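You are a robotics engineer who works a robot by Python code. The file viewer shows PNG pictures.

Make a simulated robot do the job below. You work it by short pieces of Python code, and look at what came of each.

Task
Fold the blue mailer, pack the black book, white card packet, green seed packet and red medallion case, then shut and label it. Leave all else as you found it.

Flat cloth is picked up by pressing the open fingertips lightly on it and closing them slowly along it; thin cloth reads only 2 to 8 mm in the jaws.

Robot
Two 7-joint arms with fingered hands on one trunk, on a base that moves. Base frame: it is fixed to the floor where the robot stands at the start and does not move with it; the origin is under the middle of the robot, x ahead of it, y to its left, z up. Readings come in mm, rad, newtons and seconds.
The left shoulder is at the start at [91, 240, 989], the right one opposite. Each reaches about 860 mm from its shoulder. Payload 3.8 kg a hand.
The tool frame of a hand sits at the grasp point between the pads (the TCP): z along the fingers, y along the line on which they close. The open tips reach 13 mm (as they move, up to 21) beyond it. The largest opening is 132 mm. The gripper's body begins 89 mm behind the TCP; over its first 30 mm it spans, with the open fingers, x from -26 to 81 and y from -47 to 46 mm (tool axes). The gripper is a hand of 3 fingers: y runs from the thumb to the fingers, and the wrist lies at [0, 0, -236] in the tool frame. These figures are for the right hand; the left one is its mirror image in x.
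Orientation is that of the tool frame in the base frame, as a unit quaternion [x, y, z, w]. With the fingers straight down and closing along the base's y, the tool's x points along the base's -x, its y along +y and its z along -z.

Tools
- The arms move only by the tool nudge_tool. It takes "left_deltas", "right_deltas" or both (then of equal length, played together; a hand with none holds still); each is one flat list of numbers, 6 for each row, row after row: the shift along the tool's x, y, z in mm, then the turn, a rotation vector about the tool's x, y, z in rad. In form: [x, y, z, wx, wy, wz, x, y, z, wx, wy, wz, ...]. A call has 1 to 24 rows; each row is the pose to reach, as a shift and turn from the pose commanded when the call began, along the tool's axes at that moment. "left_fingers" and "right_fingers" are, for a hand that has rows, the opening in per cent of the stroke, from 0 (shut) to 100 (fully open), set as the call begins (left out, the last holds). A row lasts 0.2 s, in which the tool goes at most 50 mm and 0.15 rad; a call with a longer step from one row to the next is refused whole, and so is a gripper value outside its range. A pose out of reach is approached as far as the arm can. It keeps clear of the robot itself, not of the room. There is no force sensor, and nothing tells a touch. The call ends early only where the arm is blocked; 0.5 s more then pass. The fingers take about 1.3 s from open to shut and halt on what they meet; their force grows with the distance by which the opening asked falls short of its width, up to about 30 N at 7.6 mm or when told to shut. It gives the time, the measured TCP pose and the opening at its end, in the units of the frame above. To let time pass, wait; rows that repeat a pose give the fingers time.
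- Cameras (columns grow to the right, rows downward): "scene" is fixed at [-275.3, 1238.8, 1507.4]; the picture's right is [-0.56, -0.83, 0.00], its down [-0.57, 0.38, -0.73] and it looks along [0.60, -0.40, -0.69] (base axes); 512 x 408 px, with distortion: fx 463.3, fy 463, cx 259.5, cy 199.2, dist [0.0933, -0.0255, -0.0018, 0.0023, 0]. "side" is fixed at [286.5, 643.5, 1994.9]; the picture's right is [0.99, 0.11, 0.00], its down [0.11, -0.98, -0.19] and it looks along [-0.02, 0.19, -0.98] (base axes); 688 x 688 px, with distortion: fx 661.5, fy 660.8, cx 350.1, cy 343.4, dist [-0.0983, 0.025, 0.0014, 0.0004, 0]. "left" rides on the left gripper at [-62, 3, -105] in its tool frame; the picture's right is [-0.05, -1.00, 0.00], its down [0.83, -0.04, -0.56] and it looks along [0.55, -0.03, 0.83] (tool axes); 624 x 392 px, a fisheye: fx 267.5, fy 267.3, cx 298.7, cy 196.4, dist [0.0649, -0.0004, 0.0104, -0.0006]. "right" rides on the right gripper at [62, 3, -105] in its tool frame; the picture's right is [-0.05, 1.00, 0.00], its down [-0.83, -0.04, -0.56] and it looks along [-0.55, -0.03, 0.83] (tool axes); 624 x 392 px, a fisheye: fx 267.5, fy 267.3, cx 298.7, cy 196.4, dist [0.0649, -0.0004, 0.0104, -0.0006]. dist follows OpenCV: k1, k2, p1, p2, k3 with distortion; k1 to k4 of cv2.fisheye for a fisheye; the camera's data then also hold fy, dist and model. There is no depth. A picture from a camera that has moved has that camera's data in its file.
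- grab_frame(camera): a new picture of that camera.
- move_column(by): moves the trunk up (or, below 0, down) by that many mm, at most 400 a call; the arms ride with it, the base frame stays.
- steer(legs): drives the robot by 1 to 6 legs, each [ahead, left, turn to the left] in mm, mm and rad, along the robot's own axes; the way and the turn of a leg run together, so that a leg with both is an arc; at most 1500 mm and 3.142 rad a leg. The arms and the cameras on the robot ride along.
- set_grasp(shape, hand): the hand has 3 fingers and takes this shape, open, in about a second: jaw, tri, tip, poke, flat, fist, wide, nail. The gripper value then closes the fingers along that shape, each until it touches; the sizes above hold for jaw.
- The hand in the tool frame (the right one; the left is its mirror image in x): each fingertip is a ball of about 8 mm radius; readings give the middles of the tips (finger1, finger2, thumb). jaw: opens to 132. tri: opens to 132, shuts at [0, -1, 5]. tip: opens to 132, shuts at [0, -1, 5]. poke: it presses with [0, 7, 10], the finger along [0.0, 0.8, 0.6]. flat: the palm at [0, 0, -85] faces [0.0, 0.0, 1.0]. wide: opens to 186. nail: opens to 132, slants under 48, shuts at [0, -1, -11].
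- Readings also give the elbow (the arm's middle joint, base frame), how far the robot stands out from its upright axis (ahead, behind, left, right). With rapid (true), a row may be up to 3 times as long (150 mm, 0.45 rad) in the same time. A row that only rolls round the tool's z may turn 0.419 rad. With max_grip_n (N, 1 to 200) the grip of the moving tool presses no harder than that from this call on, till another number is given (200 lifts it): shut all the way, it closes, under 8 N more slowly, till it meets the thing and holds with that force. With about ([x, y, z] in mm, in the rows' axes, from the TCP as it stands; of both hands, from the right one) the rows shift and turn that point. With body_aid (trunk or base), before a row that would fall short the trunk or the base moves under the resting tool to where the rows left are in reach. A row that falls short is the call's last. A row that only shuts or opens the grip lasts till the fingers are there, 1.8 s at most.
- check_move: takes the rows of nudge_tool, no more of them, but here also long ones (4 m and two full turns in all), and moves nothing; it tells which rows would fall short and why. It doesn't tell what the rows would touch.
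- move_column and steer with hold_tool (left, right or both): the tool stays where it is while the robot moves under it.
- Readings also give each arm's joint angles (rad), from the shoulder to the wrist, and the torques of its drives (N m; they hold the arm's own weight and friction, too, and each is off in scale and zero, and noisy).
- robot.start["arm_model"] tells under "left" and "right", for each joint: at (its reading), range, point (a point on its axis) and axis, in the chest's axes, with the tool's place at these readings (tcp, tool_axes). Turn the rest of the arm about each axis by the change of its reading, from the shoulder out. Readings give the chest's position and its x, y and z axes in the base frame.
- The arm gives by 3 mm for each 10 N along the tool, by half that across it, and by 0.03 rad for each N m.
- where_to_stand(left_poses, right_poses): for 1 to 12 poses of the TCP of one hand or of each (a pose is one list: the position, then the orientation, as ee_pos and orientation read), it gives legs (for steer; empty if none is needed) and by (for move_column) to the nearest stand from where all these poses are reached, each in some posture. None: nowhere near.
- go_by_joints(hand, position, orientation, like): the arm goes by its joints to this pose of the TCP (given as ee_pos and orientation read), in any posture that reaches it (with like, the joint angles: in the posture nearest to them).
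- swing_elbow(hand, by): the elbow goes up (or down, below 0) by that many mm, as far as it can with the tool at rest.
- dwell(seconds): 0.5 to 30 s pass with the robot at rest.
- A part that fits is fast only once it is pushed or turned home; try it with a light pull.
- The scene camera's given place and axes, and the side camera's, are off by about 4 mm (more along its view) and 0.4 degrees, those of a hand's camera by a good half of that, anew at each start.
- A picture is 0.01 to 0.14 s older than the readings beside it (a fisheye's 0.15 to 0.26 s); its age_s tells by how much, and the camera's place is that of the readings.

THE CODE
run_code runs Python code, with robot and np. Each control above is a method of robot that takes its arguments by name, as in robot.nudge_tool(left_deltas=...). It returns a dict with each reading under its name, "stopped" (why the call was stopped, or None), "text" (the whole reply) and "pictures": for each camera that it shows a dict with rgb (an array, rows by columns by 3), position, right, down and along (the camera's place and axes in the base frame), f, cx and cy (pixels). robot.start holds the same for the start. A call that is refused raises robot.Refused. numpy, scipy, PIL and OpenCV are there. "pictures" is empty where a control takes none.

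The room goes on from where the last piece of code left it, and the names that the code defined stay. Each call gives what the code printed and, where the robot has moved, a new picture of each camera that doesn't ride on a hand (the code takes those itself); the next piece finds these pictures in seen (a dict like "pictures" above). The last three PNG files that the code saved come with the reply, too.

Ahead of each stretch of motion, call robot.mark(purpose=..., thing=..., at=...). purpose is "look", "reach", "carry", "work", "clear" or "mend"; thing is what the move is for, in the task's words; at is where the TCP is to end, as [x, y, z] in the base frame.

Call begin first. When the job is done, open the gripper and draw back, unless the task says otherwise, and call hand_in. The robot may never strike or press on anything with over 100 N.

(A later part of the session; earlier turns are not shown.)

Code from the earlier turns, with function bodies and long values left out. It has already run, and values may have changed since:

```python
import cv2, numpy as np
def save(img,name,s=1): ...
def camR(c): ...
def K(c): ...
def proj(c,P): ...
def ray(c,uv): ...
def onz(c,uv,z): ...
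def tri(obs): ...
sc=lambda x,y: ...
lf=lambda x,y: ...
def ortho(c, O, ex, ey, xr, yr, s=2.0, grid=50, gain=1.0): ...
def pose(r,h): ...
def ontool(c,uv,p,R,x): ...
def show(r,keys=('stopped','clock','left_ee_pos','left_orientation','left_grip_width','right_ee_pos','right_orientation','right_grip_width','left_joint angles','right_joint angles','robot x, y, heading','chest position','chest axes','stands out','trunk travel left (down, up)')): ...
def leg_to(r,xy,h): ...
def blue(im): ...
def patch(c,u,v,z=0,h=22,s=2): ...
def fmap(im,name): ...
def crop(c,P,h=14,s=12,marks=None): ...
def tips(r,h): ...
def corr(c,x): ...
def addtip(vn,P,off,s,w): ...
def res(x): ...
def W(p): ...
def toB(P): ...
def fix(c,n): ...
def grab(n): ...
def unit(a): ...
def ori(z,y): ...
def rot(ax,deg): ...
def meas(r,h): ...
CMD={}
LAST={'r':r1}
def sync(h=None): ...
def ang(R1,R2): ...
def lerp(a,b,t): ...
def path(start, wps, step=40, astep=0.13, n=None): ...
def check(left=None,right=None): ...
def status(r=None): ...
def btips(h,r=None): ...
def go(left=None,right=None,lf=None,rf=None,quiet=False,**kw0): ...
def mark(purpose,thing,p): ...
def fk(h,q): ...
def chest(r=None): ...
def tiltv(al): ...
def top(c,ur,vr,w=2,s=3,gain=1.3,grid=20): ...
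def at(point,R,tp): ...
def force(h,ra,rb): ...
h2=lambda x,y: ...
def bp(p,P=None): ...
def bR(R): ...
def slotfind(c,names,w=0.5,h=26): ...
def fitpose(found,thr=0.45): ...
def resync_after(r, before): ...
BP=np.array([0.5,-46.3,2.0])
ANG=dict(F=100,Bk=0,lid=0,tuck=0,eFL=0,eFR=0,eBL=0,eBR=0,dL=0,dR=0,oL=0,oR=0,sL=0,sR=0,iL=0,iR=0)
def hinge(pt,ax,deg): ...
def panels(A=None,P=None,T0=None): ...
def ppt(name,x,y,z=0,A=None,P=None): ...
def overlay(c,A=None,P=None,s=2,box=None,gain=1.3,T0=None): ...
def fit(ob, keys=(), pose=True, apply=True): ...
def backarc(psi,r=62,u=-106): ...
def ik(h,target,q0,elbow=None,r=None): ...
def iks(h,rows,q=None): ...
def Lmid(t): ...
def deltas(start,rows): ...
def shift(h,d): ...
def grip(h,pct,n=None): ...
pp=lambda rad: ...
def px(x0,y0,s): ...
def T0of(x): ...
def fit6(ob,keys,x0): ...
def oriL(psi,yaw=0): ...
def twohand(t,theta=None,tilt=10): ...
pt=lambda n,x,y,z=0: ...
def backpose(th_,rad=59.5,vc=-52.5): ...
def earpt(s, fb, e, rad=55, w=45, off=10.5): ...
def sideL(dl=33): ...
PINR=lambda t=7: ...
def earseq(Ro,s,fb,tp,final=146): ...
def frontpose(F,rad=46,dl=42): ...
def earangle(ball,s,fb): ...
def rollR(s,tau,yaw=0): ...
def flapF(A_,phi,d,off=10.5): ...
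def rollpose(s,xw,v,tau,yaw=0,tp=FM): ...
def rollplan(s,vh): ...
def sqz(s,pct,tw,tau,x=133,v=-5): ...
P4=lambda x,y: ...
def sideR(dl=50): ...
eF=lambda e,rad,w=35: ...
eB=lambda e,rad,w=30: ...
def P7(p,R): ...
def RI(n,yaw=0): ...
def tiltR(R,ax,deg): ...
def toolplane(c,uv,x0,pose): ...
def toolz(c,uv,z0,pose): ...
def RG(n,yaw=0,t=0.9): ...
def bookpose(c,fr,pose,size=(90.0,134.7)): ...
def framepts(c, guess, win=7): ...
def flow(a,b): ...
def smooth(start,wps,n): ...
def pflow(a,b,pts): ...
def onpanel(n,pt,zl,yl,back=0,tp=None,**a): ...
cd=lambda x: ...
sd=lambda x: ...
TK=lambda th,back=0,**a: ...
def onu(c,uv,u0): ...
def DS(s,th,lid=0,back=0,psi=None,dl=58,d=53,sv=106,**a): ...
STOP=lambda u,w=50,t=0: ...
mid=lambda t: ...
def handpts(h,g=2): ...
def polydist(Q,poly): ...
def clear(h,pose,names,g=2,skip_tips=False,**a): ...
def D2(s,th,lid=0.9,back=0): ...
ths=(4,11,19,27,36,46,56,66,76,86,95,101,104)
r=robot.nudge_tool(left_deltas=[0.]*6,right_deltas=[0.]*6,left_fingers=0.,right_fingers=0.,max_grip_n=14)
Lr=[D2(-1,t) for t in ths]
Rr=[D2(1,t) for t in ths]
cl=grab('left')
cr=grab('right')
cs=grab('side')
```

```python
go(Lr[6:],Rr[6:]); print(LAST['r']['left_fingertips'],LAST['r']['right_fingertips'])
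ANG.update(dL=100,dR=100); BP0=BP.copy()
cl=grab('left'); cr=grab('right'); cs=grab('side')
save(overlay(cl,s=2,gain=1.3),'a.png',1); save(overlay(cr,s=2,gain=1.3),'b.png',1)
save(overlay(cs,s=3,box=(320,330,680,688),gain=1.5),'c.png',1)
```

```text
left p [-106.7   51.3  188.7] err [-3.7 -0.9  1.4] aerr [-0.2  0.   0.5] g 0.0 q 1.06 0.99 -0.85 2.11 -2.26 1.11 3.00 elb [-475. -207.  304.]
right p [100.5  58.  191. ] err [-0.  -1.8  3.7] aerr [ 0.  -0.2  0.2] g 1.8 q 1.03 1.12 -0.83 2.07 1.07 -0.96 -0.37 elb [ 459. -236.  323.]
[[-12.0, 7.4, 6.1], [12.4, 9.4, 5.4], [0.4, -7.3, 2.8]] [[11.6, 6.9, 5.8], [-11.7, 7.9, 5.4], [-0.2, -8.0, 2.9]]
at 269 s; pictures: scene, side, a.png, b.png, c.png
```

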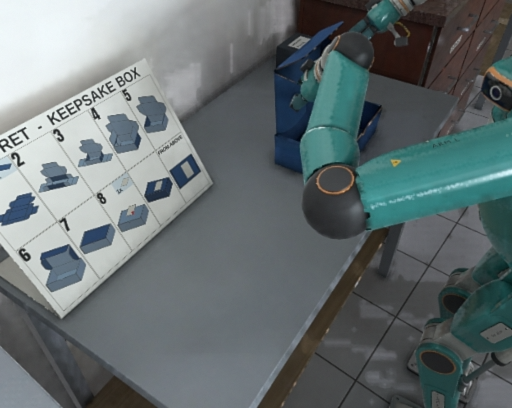

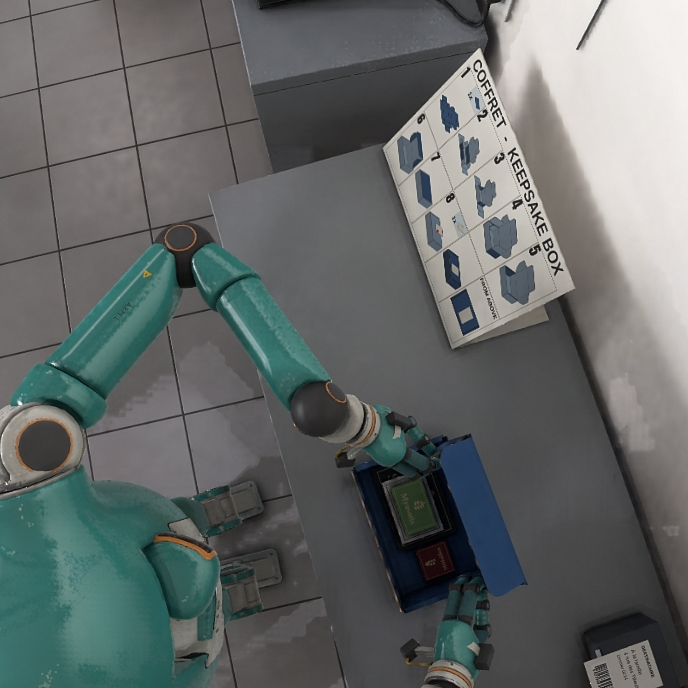

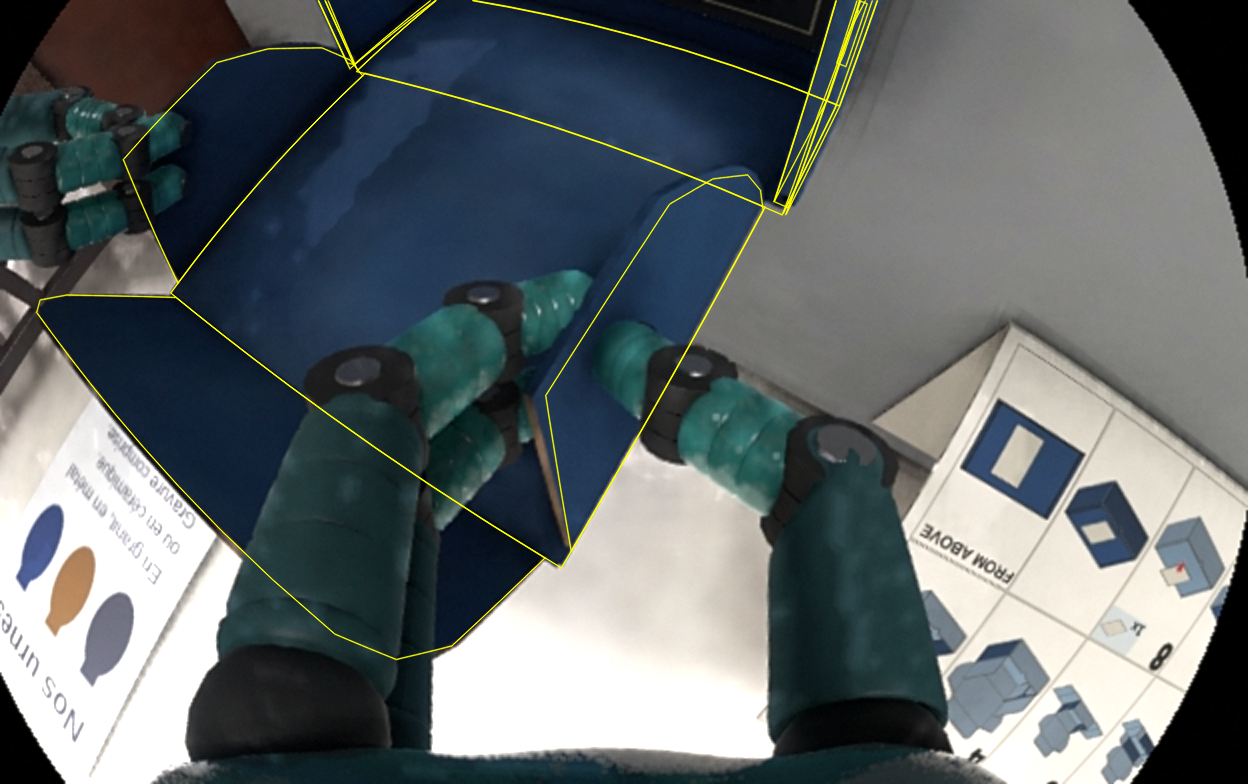

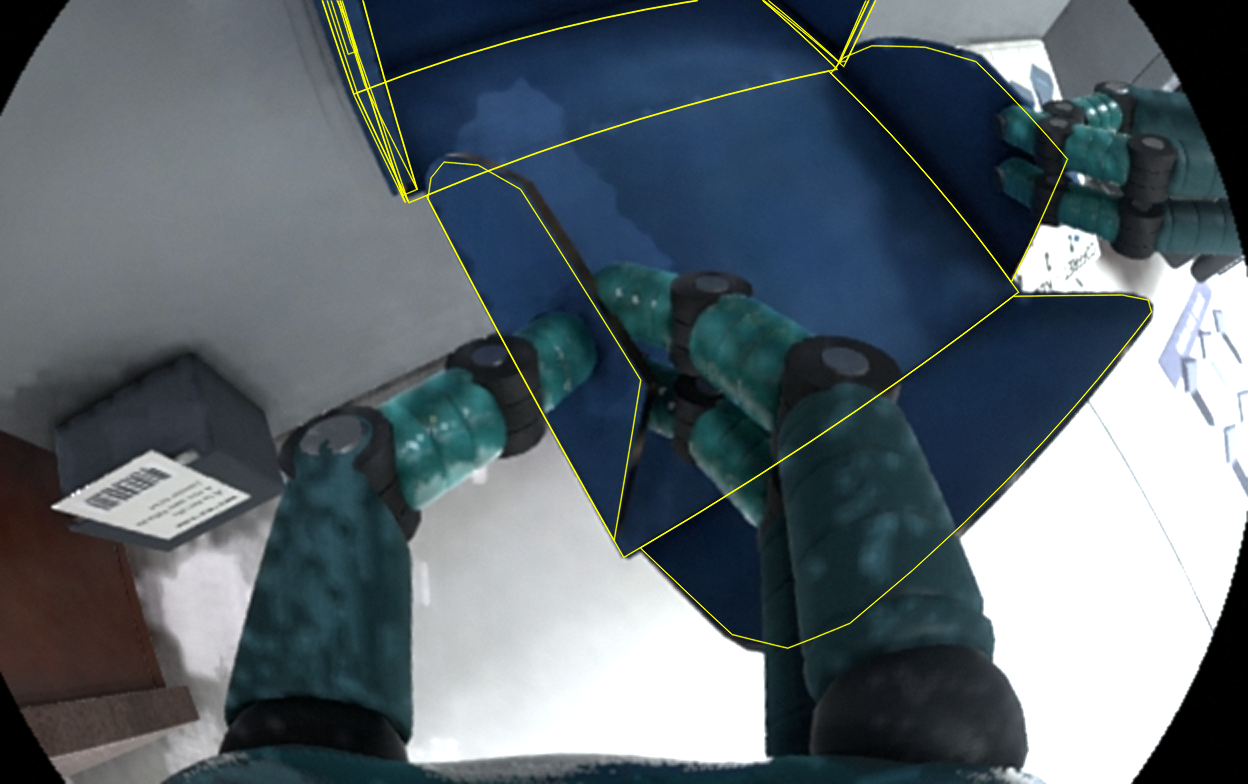

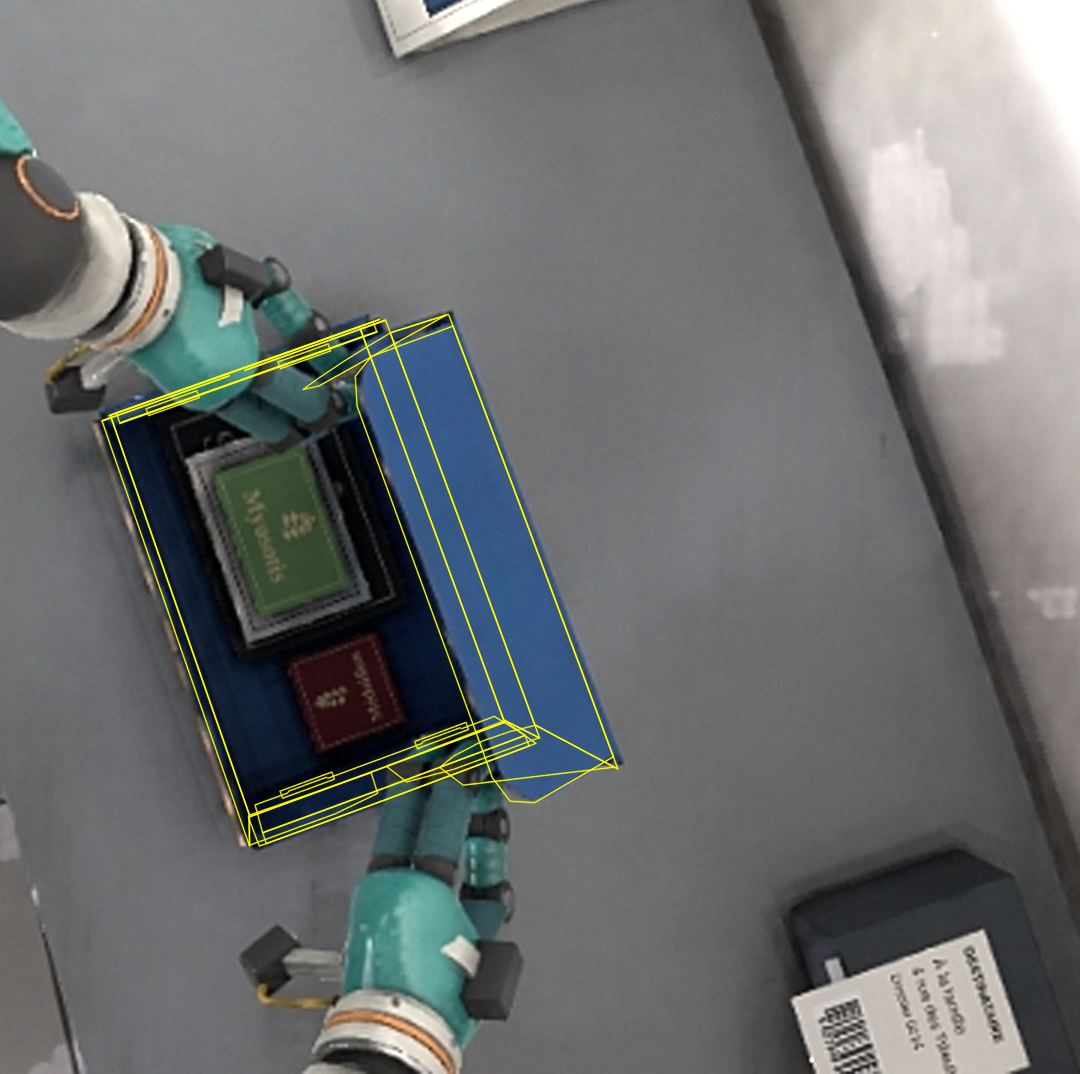

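```python
lids=(3,8,14,20,26,32,38,43,45)
def D3(s,l,t,back=0,th=103.5):
    p,R=DS(s,th,l,back,psi=35+2*t,dl=55,sv=104,d=53); return p+np.array([-0.5,-2.5,0])*t,R
Lr=[D3(-1,l,(i+1)/9) for i,l in enumerate(lids)]; Rr=[D3(1,l,(i+1)/9) for i,l in enumerate(lids)]
check(Lr,Rr)
mark('work','blue mailer: lid',Lr[-1][0])
go(Lr,Rr); print(LAST['r']['left_fingertips'],LAST['r']['right_fingertips'])
BP[:]=BP0+[-0.5,-2.5,0]; ANG.update(dL=103,dR=103,lid=45)
cl=grab('left'); cr=grab('right'); cs=grab('side')
save(overlay(cl,s=2,gain=1.5),'a.png',1); save(overlay(cr,s=2,gain=1.5),'b.png',1)
save(overlay(cs,s=3,box=(320,330,680,688),gain=1.5),'c.png',1)
```

```text
left hand would fall short: row 5, 6, 7, 8 (row 5: joint 5 at its end (1 is at the shoulder); short by 9.0 mm and 0.087 rad; another posture of the arm reaches the last pose; with body_aid the robot looks for a place from which the rows are in reach)
left fingertips at the last pose, as now bent (base frame): [[348.0, 639.0, 914.0], [351.0, 645.0, 937.0], [347.0, 657.0, 922.0]]
right fingertips at the last pose, as now bent (base frame): [[425.0, 474.0, 915.0], [431.0, 472.0, 939.0], [439.0, 462.0, 923.0]]
left p [-103.2   13.4  164.5] err [-1.4 25.8 43. ] aerr [-23.6  -0.4   1.4] g 0.0 q 0.48 0.66 -0.54 2.32 -2.87 1.14 2.64 elb [-435. -312.  140.]
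right p [103.3  14.4 162.8] err [ 0.3 19.  41.3] aerr [-18.9  -1.1  -0.5] g 0.5 q 0.56 1.08 -0.73 2.31 0.23 -0.74 -0.20 elb [ 478. -317.  239.]
[[-12.2, 6.9, 7.0], [12.1, 8.2, 5.6], [0.3, -8.1, 3.4]] [[12.4, 6.9, 6.1], [-12.4, 7.7, 6.3], [-0.2, -8.0, 2.9]]
at 271 s; pictures: scene, side, a.png, b.png, c.png
```

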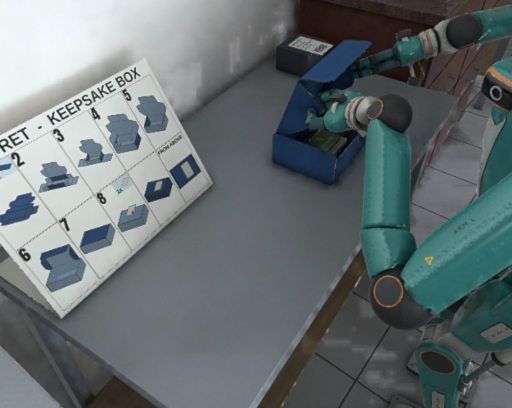

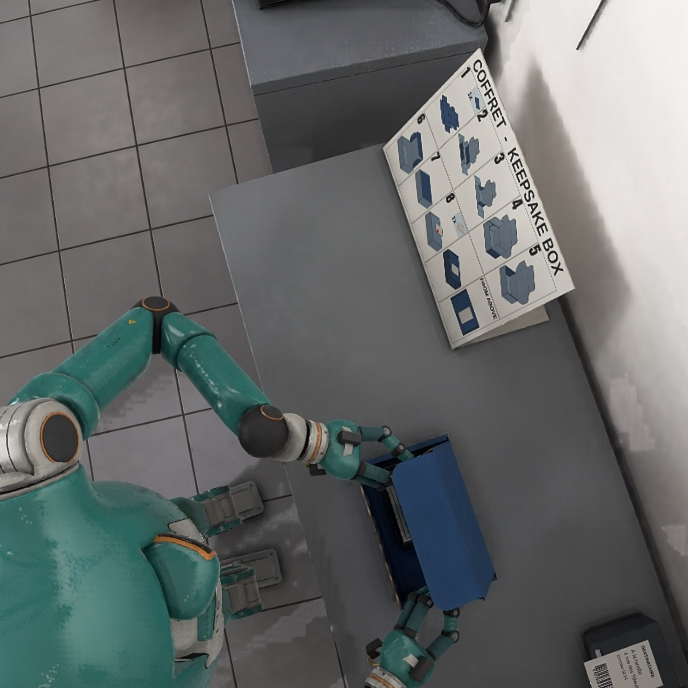

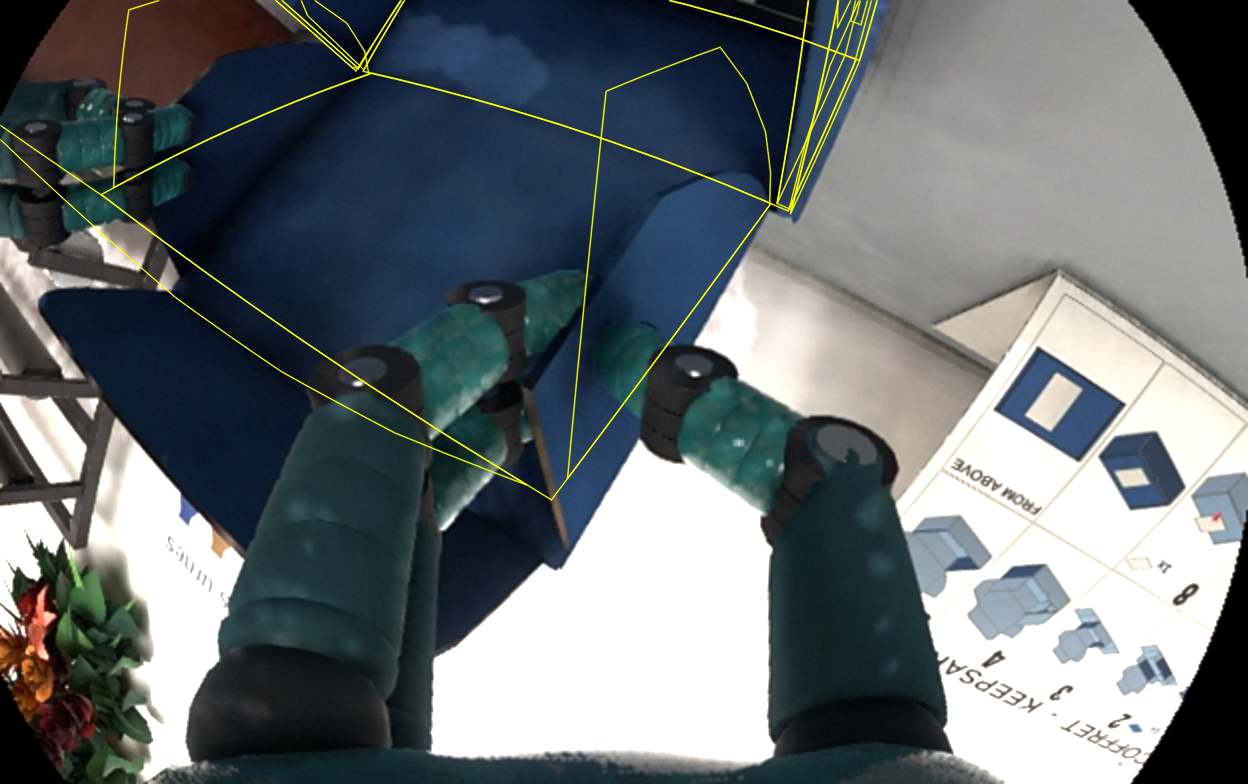

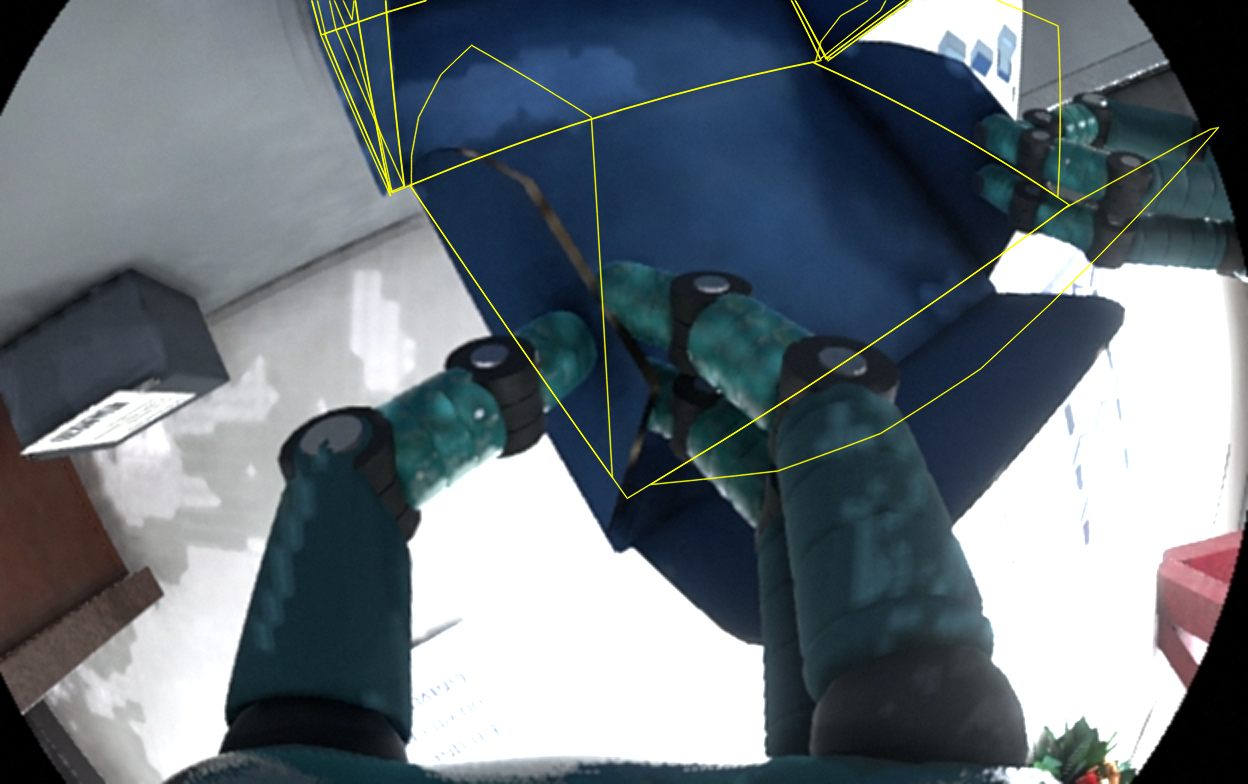

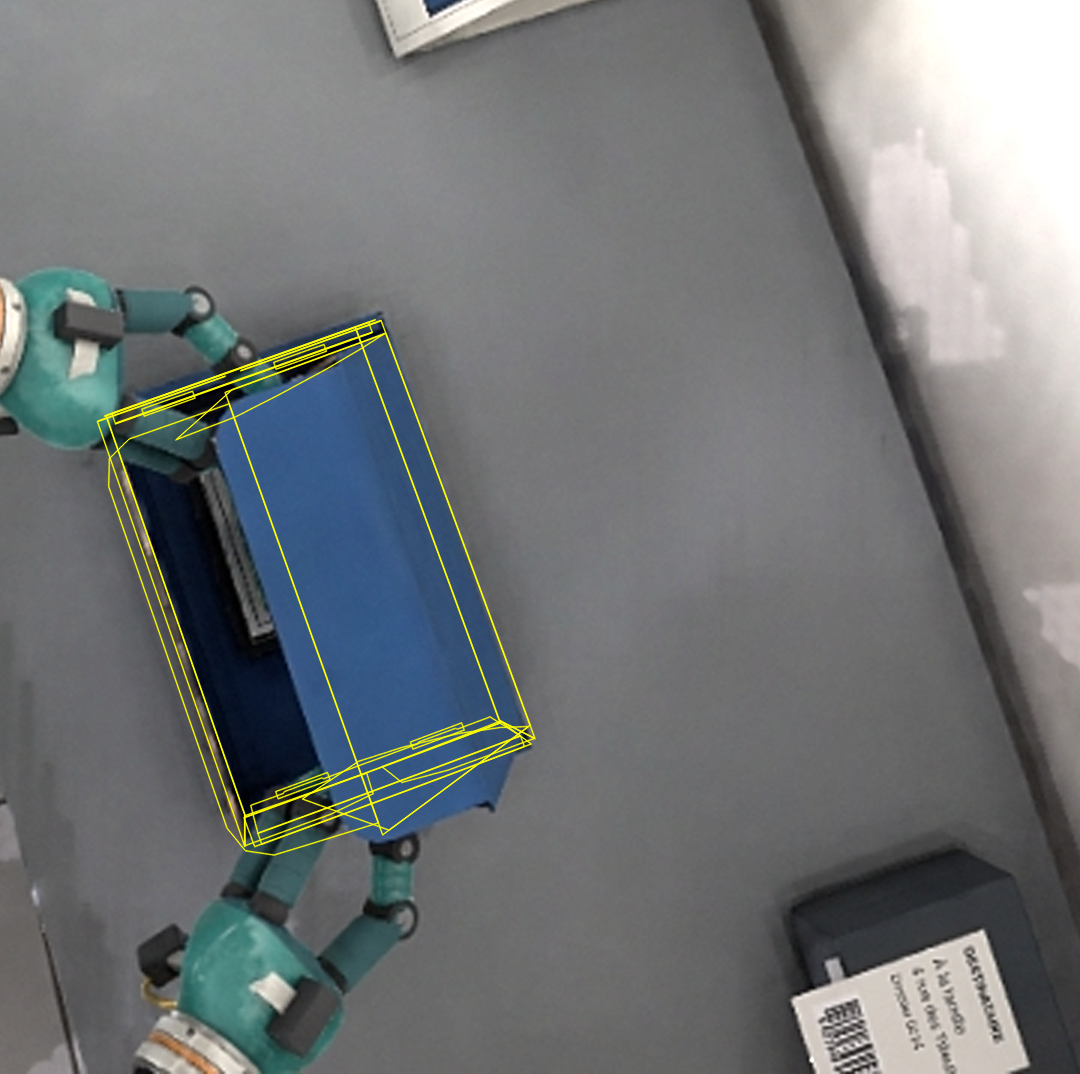

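```python
print(LAST['r']['text'][:700])
r=robot.check_move(left_deltas=[0.]*6,right_deltas=[0.]*6); print(r['text'])
import re, json
for h,rows in (('left',Lr),('right',Rr)):
    m=re.search(h+r' fingertips at the last pose.*?: (\[\[.*?\]\])',r['text']); T=np.array([toB(np.array(x)) for x in json.loads(m.group(1))])
    tips=np.array(LAST['r'][h+'_fingertips']); pm,Rm=meas(LAST['r'],h)
    print(h,'check',T.mean(0),'measured',(tips@Rm.T+pm).mean(0),'row5',(tips@rows[4][1].T+rows[4][0]).mean(0))
    print('  pair dir',T[1]-T[0],(tips[1]-tips[0])@Rm.T,(tips[1]-tips[0])@rows[4][1].T)
```

```text
clock: 270.6
left_ee_pos: [368.2, 662.0, 966.5]
left_orientation: [0.834, 0.161, 0.506, 0.148]
left_grip_width: 0.0
left_shape: jaw
left_fingertips: [[-12.2, 6.9, 7.0], [12.1, 8.2, 5.6], [0.3, -8.1, 3.4]]
left_joint angles: [0.485, 0.66, -0.536, 2.32, -2.866, 1.136, 2.637]
left_joint torques: [10.69, 2.02, 5.11, 6.84, -0.55, -1.84, -0.12]
left_elbow: [-61.2, 840.1, 942.2]
left hand out of reach, approached as far as the arm can: row 5 (row 5: joint 5 at its end (1 is at the shoulder); short by 9.0 mm and 0.087 rad)
right_ee_pos: [449.7, 472.3, 964.8]
right_orientation: [-0.22, 0.8, 0.36, 0.426]
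right_grip_width: 0.5
right_shape: jaw
right_fingertips: [[12.4, 6.9, 6.1], [-12.4, 7.7, 6.3], [-0
every row is in reach
left fingertips at the last pose, as now bent (base frame): [[370.0, 650.0, 955.0], [380.0, 660.0, 974.0], [371.0, 669.0, 960.0]]
right fingertips at the last pose, as now bent (base frame): [[442.0, 482.0, 950.0], [455.0, 484.0, 971.0], [457.0, 470.0, 955.0]]
left check [-98.9  17.5 161. ] measured [-98.9  17.1 163.1] row5 [-97.9  12.8 154.6]
  pair dir [-5.3 13.1 19. ] [-4.7 12.3 20.5] [-4.6 10.7 21.4]
right check [ 98.1  18.4 156.7] measured [ 98.9  17.6 161.8] row5 [ 98.   20.  154.6]
  pair dir [ 3.2 12.7 21. ] [ 3.4 12.6 21.1] [ 3.5 12.7 21. ]
at 271 s; pictures: scene, side
```

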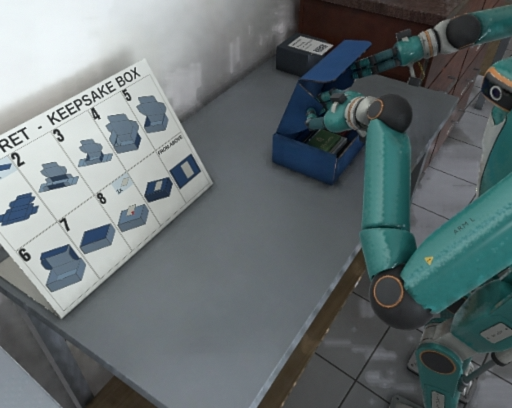

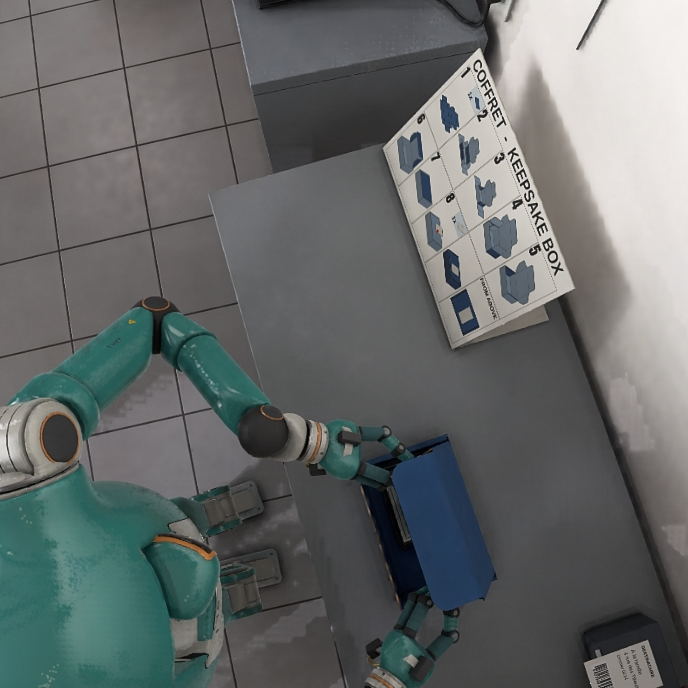

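```python
pm,Rm=meas(LAST['r'],'left'); CMD['left']=(pm+[0,0.4,-2.1],Rm); CMD['right']=(Rr[4][0]+[0,-1.0,1.5],Rr[4][1])
BP[:]=BP0
def D4(s,l,psi,dl,back=0,th=103.5):
    p,R=DS(s,th,l,back,psi=psi,dl=dl,sv=104,d=53); return p+np.array([-0.5,-2.0,0]),R
for psi,dle in ((37,55),(42,55),(46,55),(40,62),(44,62),(40,68)):
    ls=(26,30,34,38,41,44); rows=[]
    for i,l in enumerate(ls):
        t=min(1,(i+1)/3); rows.append(D4(-1,l,36+(psi-36)*t,58+(dle-58)*t))
    print(psi,dle,robot.check_move(left_deltas=deltas(CMD['left'],rows))['text'].split('\n')[0][:170])
    print('    ',clear('left',rows[-1],['tuck','oL','F'],dL=103.5,lid=44))
```

```text
37 55 every row is in reach
     {'tuck': (17, [12, 41, -45]), 'oL': (28, [0, -21, -14]), 'F': (36, [-12, 34, -30]), 'table': 56}
42 55 every row is in reach
     {'tuck': (18, [12, 41, -45]), 'oL': (28, [0, -21, -14]), 'F': (35, [-12, 34, -30]), 'table': 54}
46 55 every row is in reach
     {'tuck': (19, [12, 41, -45]), 'oL': (27, [0, -21, -14]), 'F': (35, [-12, 34, -30]), 'table': 51}
40 62 every row is in reach
     {'tuck': (11, [12, 38, -56]), 'oL': (28, [0, -21, -14]), 'F': (41, [-12, 30, -22]), 'table': 68}
44 62 every row is in reach
     {'tuck': (12, [12, 41, -45]), 'oL': (28, [0, -21, -14]), 'F': (41, [-12, 34, -30]), 'table': 65}
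40 68 every row is in reach
     {'tuck': (5, [12, 38, -56]), 'oL': (28, [0, -21, -14]), 'F': (46, [-12, 30, -22]), 'table': 80}
at 271 s; pictures: scene, side
```

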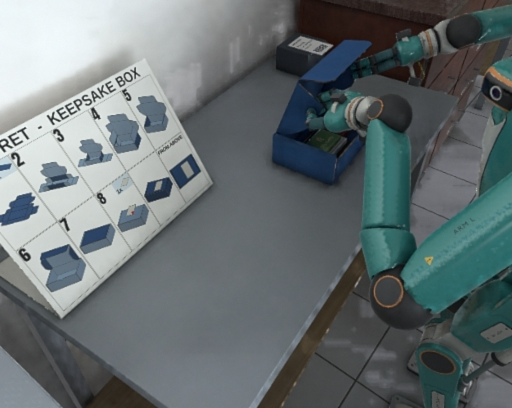

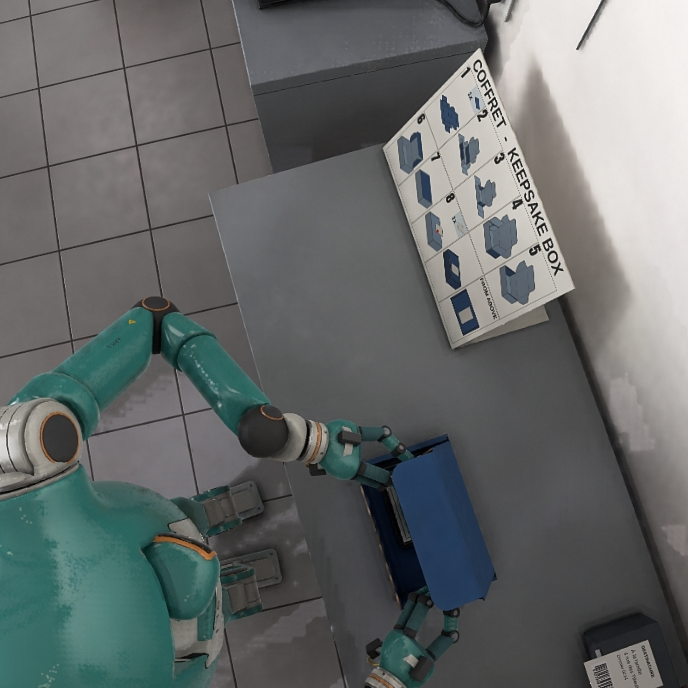

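```python
import inspect
print(ANG, BP)
print(CMD)
status()
```

```text
{'F': np.float64(85.64383269925877), 'Bk': np.float64(86.86456299625239), 'lid': 45, 'tuck': np.float64(61.2822965070835), 'eFL': 90, 'eFR': 90, 'eBL': 90, 'eBR': 90, 'dL': 103, 'dR': 103, 'oL': 90, 'oR': 90, 'sL': 90, 'sR': 90, 'iL': 90, 'iR': 90} [ 0.  22.8  2.2]
{'left': (array([-103.2,   13.8,  162.4]), array([[-0.2,  0.9,  0.4],
       [ 0.6, -0.2,  0.8],
       [ 0.8,  0.4, -0.4]])), 'right': (array([102.4,  15.7, 157.2]), array([[-0.2, -0.9, -0.5],
       [-0.5, -0.3,  0.8],
       [-0.8,  0.4, -0.4]]))}
left p [-103.2   13.4  164.5] err [ 0.  -0.4  2.1] aerr [0. 0. 0.] g 0.0 q 0.48 0.66 -0.54 2.32 -2.87 1.14 2.64 elb [-435. -312.  140.]
right p [103.3  14.4 162.8] err [ 0.9 -1.3  5.6] aerr [0.3 0.  0.3] g 0.5 q 0.56 1.08 -0.73 2.31 0.23 -0.74 -0.20 elb [ 478. -317.  239.]
at 271 s; pictures: none, as the robot has not moved
```

```python
def reach_ok(left=None,right=None,v=True):
    kw={}
    if left: kw['left_deltas']=deltas(CMD['left'],left)
    if right: kw['right_deltas']=deltas(CMD['right'],right)
    t=robot.check_move(**kw)['text']
    if v: print(t)
    return t
ls=(26,30,34,38,41,44)
Lr=[D4(-1,l,36+(39-36)*min(1,(i+1)/3),58+(56-58)*min(1,(i+1)/3)) for i,l in enumerate(ls)]
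Rr=[D4(1,l,37,55) for l in ls]
for a,b in zip(Lr,Rr): print(a[0],b[0])
print(ang(CMD['left'][1],Lr[0][1]),ang(CMD['right'][1],Rr[0][1]))
t=reach_ok(Lr,Rr)
sc=grab('scene'); sd_=grab('side'); cl=grab('left'); cr=grab('right')
A=dict(ANG); A['lid']=23
save(np.hstack([overlay(sc,A,s=4,box=(230,0,430,200))[:800,:800], cv2.resize(overlay(sd_,A,s=3,box=(320,330,680,688)),(800,800))]),'a.png')
save(np.vstack([overlay(cl,A,s=2),overlay(cr,A,s=2)]),'b.png')
```

```text
[-102.6    8.5  155.8] [102.2  16.2 155.6]
[-102.5    3.3  149.1] [102.4  11.  149.1]
[-102.3   -1.4  142.1] [102.6   6.2 142.1]
[-102.2   -5.6  134.9] [102.7   2.  134.9]
[-102.1   -8.5  129.3] [102.8  -0.8 129.2]
[-102.   -11.   123.5] [102.9  -3.4 123.5]
0.0531653146434277 0.015514037795505019
every row is in reach
left fingertips at the last pose, as now bent (base frame): [[350.0, 641.0, 915.0], [354.0, 647.0, 938.0], [350.0, 659.0, 923.0]]
right fingertips at the last pose, as now bent (base frame): [[428.0, 475.0, 916.0], [434.0, 474.0, 939.0], [441.0, 463.0, 923.0]]
at 271 s; pictures: scene, side, a.png, b.png
```

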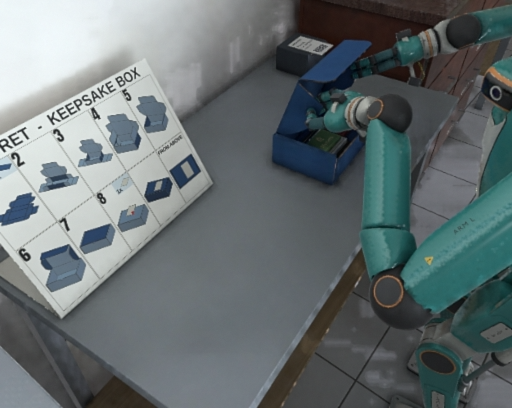

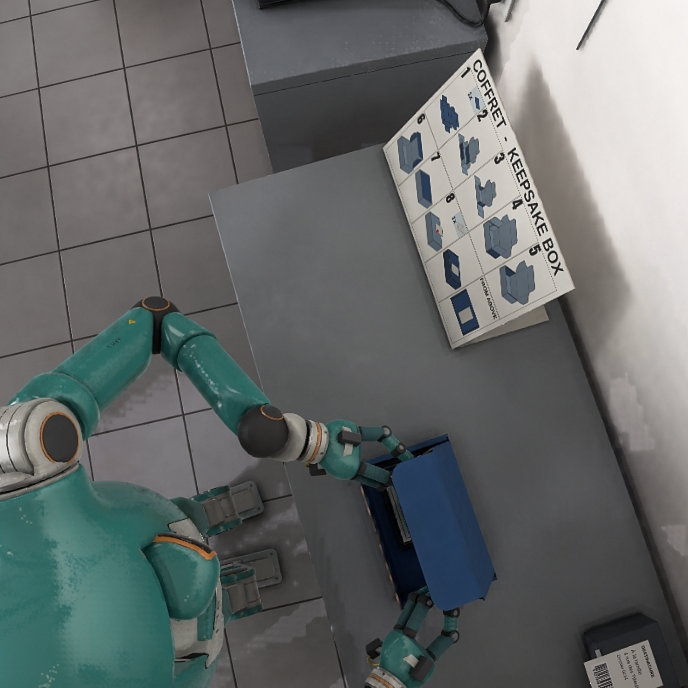

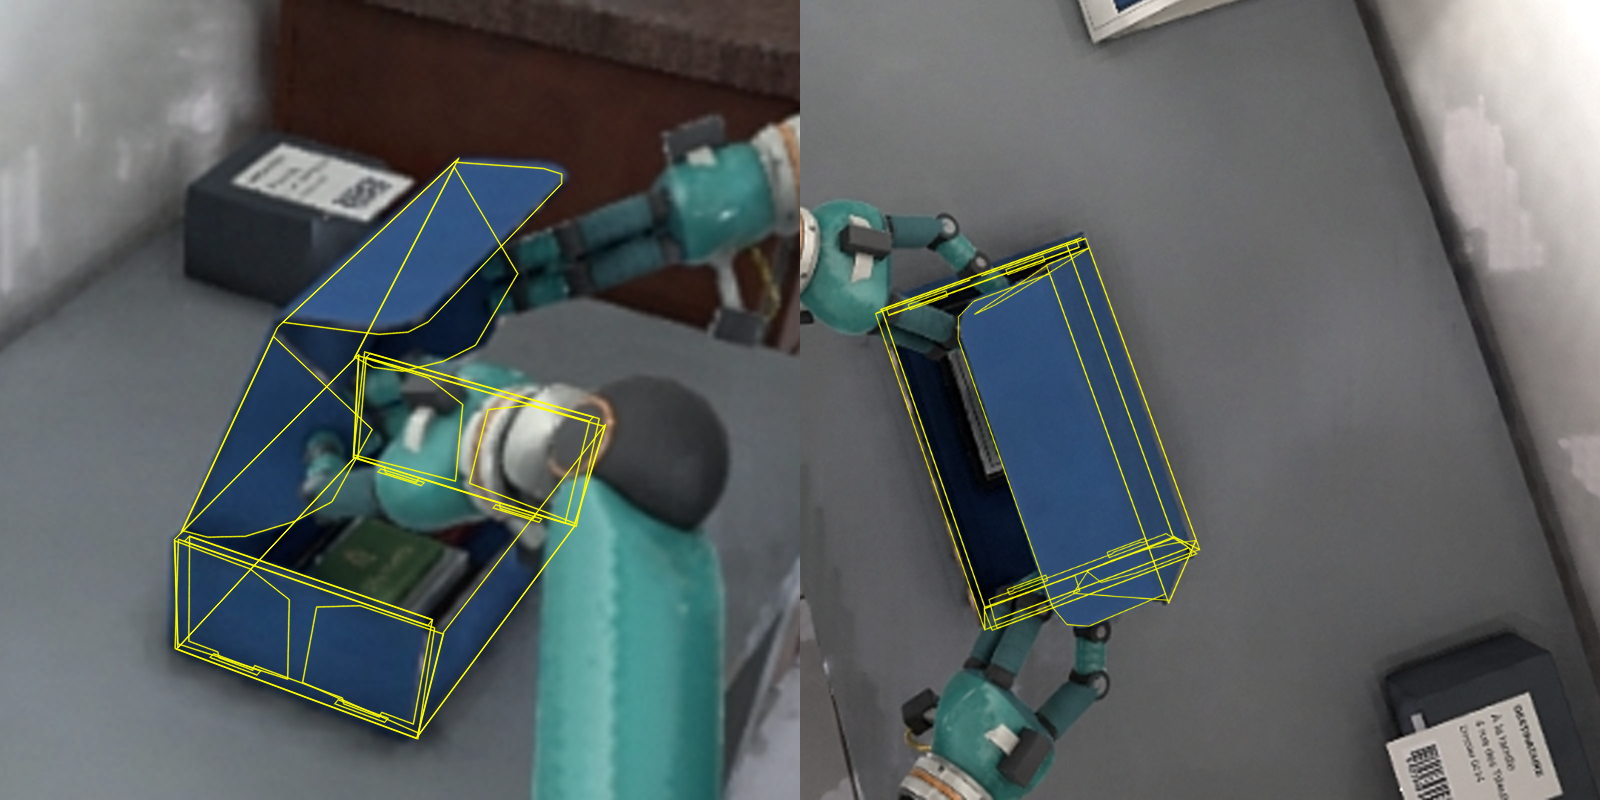

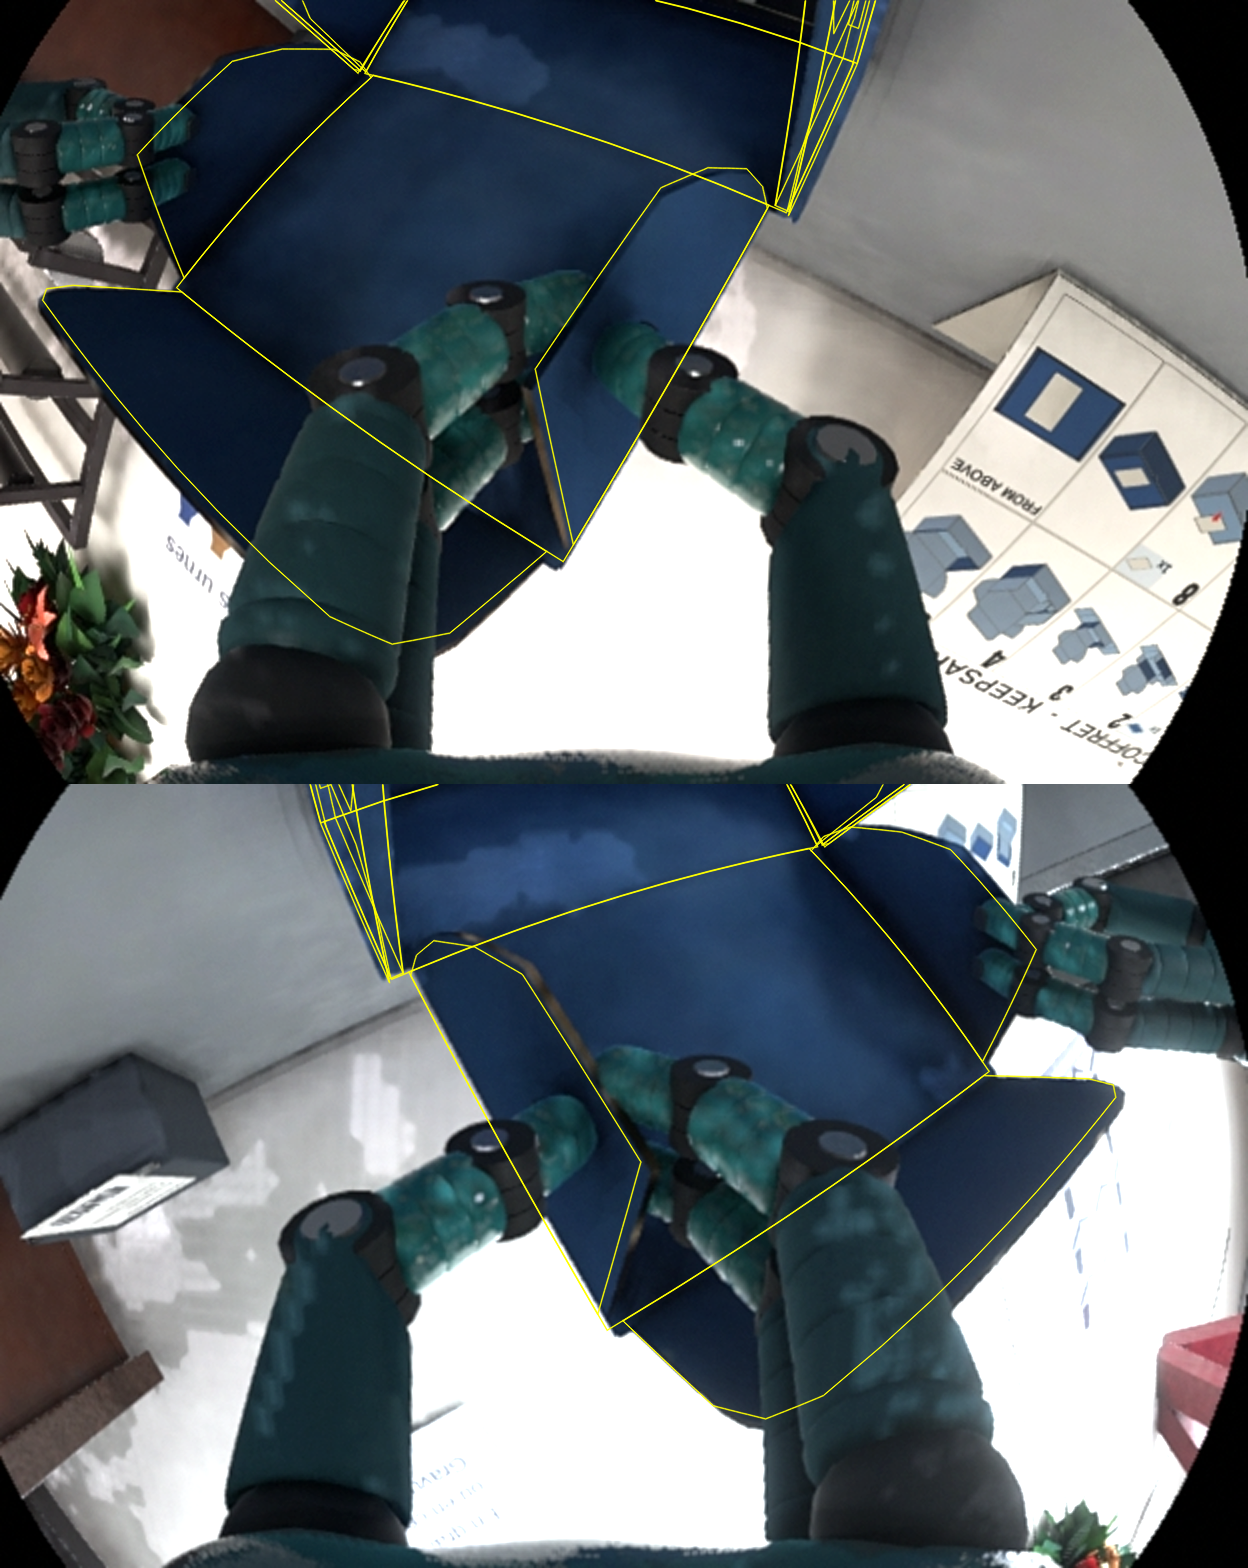

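```python
for l in (44,48,52,56):
    for h,s,psi,dl in (('left',-1,39,56),('right',1,37,55)):
        n='L' if s<0 else 'R'
        print(l,h,clear(h,D4(s,l,psi,dl),['F','s'+n,'tuck','lid'],g=2,lid=l), clear(h,D4(s,l,psi,dl),['F','s'+n,'tuck','lid'],g=30,lid=l))
ls=(26,30,34,38,42,46,49)
Lr=[D4(-1,l,36+(39-36)*min(1,(i+1)/3),58+(56-58)*min(1,(i+1)/3)) for i,l in enumerate(ls)]
Rr=[D4(1,l,37,55) for l in ls]
t=reach_ok(Lr+[D4(-1,49,39,56,back=40)],Rr+[D4(1,49,37,55,back=40)])
```

```text
44 left {'F': (37, [-12, 34, -30]), 'sL': (28, [0, -21, -14]), 'tuck': (16, [12, 41, -45]), 'lid': (36, [12, 9, 5]), 'table': 57} {'F': (38, [-12, 43, -30]), 'sL': (26, [0, -28, -5]), 'tuck': (14, [12, 48, -45]), 'lid': (38, [12, 23, 5]), 'table': 57}
44 right {'F': (36, [12, 34, -30]), 'sR': (28, [0, -21, -14]), 'tuck': (17, [-12, 41, -45]), 'lid': (36, [-12, 9, 5]), 'table': 56} {'F': (38, [12, 43, -30]), 'sR': (27, [0, -28, -5]), 'tuck': (15, [-12, 48, -45]), 'lid': (38, [-12, 23, 5]), 'table': 56}
48 left {'F': (25, [-12, 34, -30]), 'sL': (20, [0, -21, -14]), 'tuck': (16, [12, 41, -45]), 'lid': (36, [12, 9, 5]), 'table': 41} {'F': (27, [-12, 43, -30]), 'sL': (19, [0, -28, -5]), 'tuck': (14, [12, 48, -45]), 'lid': (38, [12, 23, 5]), 'table': 41}
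48 right {'F': (25, [12, 37, -37]), 'sR': (20, [0, -21, -14]), 'tuck': (17, [-12, 41, -45]), 'lid': (36, [-12, 9, 5]), 'table': 41} {'F': (26, [12, 43, -30]), 'sR': (19, [0, -28, -5]), 'tuck': (14, [-12, 48, -45]), 'lid': (38, [-12, 23, 5]), 'table': 41}
52 left {'F': (14, [-12, 37, -37]), 'sL': (12, [0, -21, -14]), 'tuck': (16, [12, 41, -45]), 'lid': (35, [12, 9, 5]), 'table': 26} {'F': (15, [-12, 43, -30]), 'sL': (12, [0, -28, -5]), 'tuck': (14, [12, 48, -45]), 'lid': (38, [12, 23, 5]), 'table': 26}
52 right {'F': (13, [12, 37, -37]), 'sR': (12, [0, -21, -14]), 'tuck': (17, [-12, 41, -45]), 'lid': (35, [-12, 9, 5]), 'table': 25} {'F': (15, [12, 43, -30]), 'sR': (12, [0, -28, -5]), 'tuck': (14, [-12, 48, -45]), 'lid': (38, [-12, 23, 5]), 'table': 25}
56 left {'F': (2, [-12, 37, -37]), 'sL': (4, [0, -21, -14]), 'tuck': (16, [12, 41, -45]), 'lid': (35, [12, 9, 5]), 'table': 10} {'F': (4, [-12, 43, -30]), 'sL': (5, [0, -25, 0]), 'tuck': (13, [12, 48, -45]), 'lid': (38, [12, 23, 5]), 'table': 10}
56 right {'F': (2, [12, 37, -37]), 'sR': (4, [0, -21, -14]), 'tuck': (16, [-12, 41, -45]), 'lid': (35, [-12, 9, 5]), 'table': 9} {'F': (3, [12, 43, -30]), 'sR': (5, [0, -28, -5]), 'tuck': (14, [-12, 48, -45]), 'lid': (37, [-12, 23, 5]), 'table': 9}
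every row is in reach
left fingertips at the last pose, as now bent (base frame): [[308.0, 644.0, 907.0], [309.0, 649.0, 931.0], [307.0, 661.0, 915.0]]
right fingertips at the last pose, as now bent (base frame): [[402.0, 442.0, 907.0], [406.0, 440.0, 931.0], [414.0, 429.0, 915.0]]
at 271 s; pictures: scene, side
```

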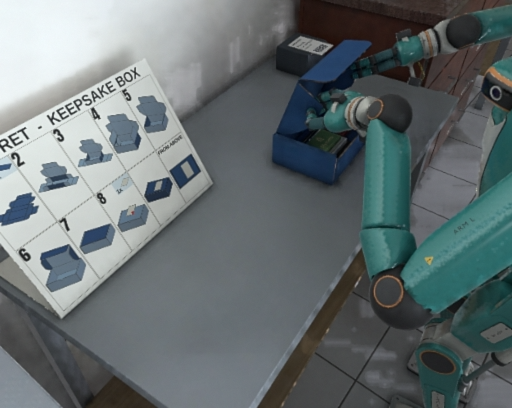

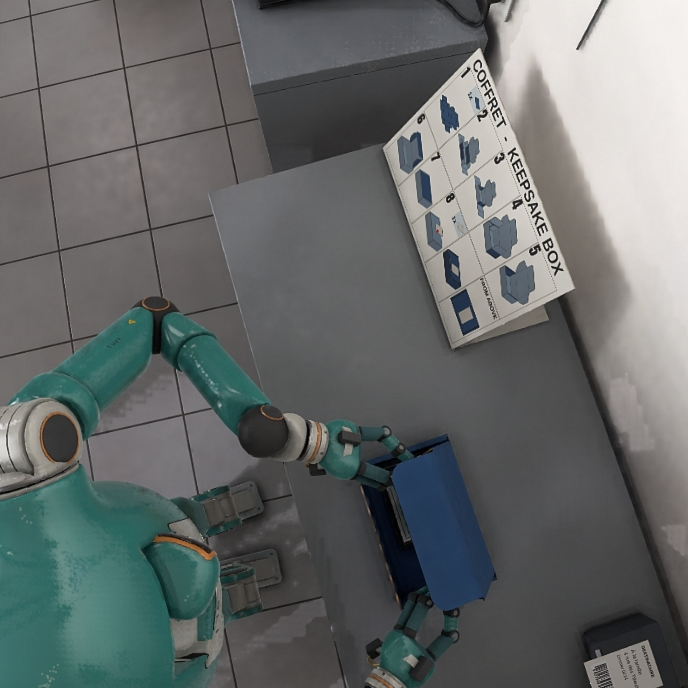

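```python
def gox(left=None,right=None,**kw):
    n=max(len(left or []),len(right or []))
    if left: left=list(left)+[left[-1]]*(n-len(left))
    if right: right=list(right)+[right[-1]]*(n-len(right))
    assert n<=24
    t=reach_ok(left,right,v=False)
    if 'every row is in reach' not in t:
        print(t); raise RuntimeError('not in reach')
    return go(left,right,**kw)
ls=(25.5,29,33,37,41,44.5,47,48)
Lr=[D4(-1,l,36+(39-36)*min(1,(i+1)/3),58+(56-58)*min(1,(i+1)/3)) for i,l in enumerate(ls)]
Rr=[D4(1,l,37,55) for l in ls]
mark('work','blue mailer lid with its dust flaps',Rr[-1][0])
r0=LAST['r']
r=gox(Lr,Rr)
print(r['text'][:300])
ANG['lid']=48
print(force('left',r0,r),force('right',r0,r))
sc=grab('scene'); sd_=grab('side'); cl=grab('left'); cr=grab('right')
save(np.hstack([overlay(sc,s=4,box=(230,0,430,200))[:800,:800], cv2.resize(overlay(sd_,s=3,box=(320,330,680,688)),(800,800))]),'a.png')
save(np.vstack([overlay(cl,s=2,gain=1.8),overlay(cr,s=2,gain=1.8)]),'b.png')
```

```text
left p [-102.3  -14.3  117.4] err [-0.4 -0.4  1.8] aerr [-0.2 -0.2  0.1] g 0.0 q -0.05 0.24 -0.35 2.15 -2.80 0.39 1.67 elb [-335. -486.   60.]
right p [103.6  -8.3 117.7] err [ 0.6 -2.1  2.1] aerr [ 0.2 -0.1 -0.2] g 2.8 q 0.10 0.73 -0.54 2.15 -0.48 -0.29 -0.26 elb [ 425. -434.  128.]
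clock: 272.6
left_ee_pos: [343.0, 650.3, 919.4]
left_orientation: [0.724, 0.061, 0.676, 0.123]
left_grip_width: 0.0
left_shape: jaw
left_fingertips: [[-11.9, 7.9, 5.9], [12.4, 8.8, 6.1], [0.5, -7.2, 2.9]]
left_joint angles: [-0.049, 0.237, -0.347, 2.154, -2.796, 0.387, 1.667]
left_joint torques: [3.
[-1.5 20.9  3.3] [-1.4  8.3 -2.9]
at 273 s; pictures: scene, side, a.png, b.png
```

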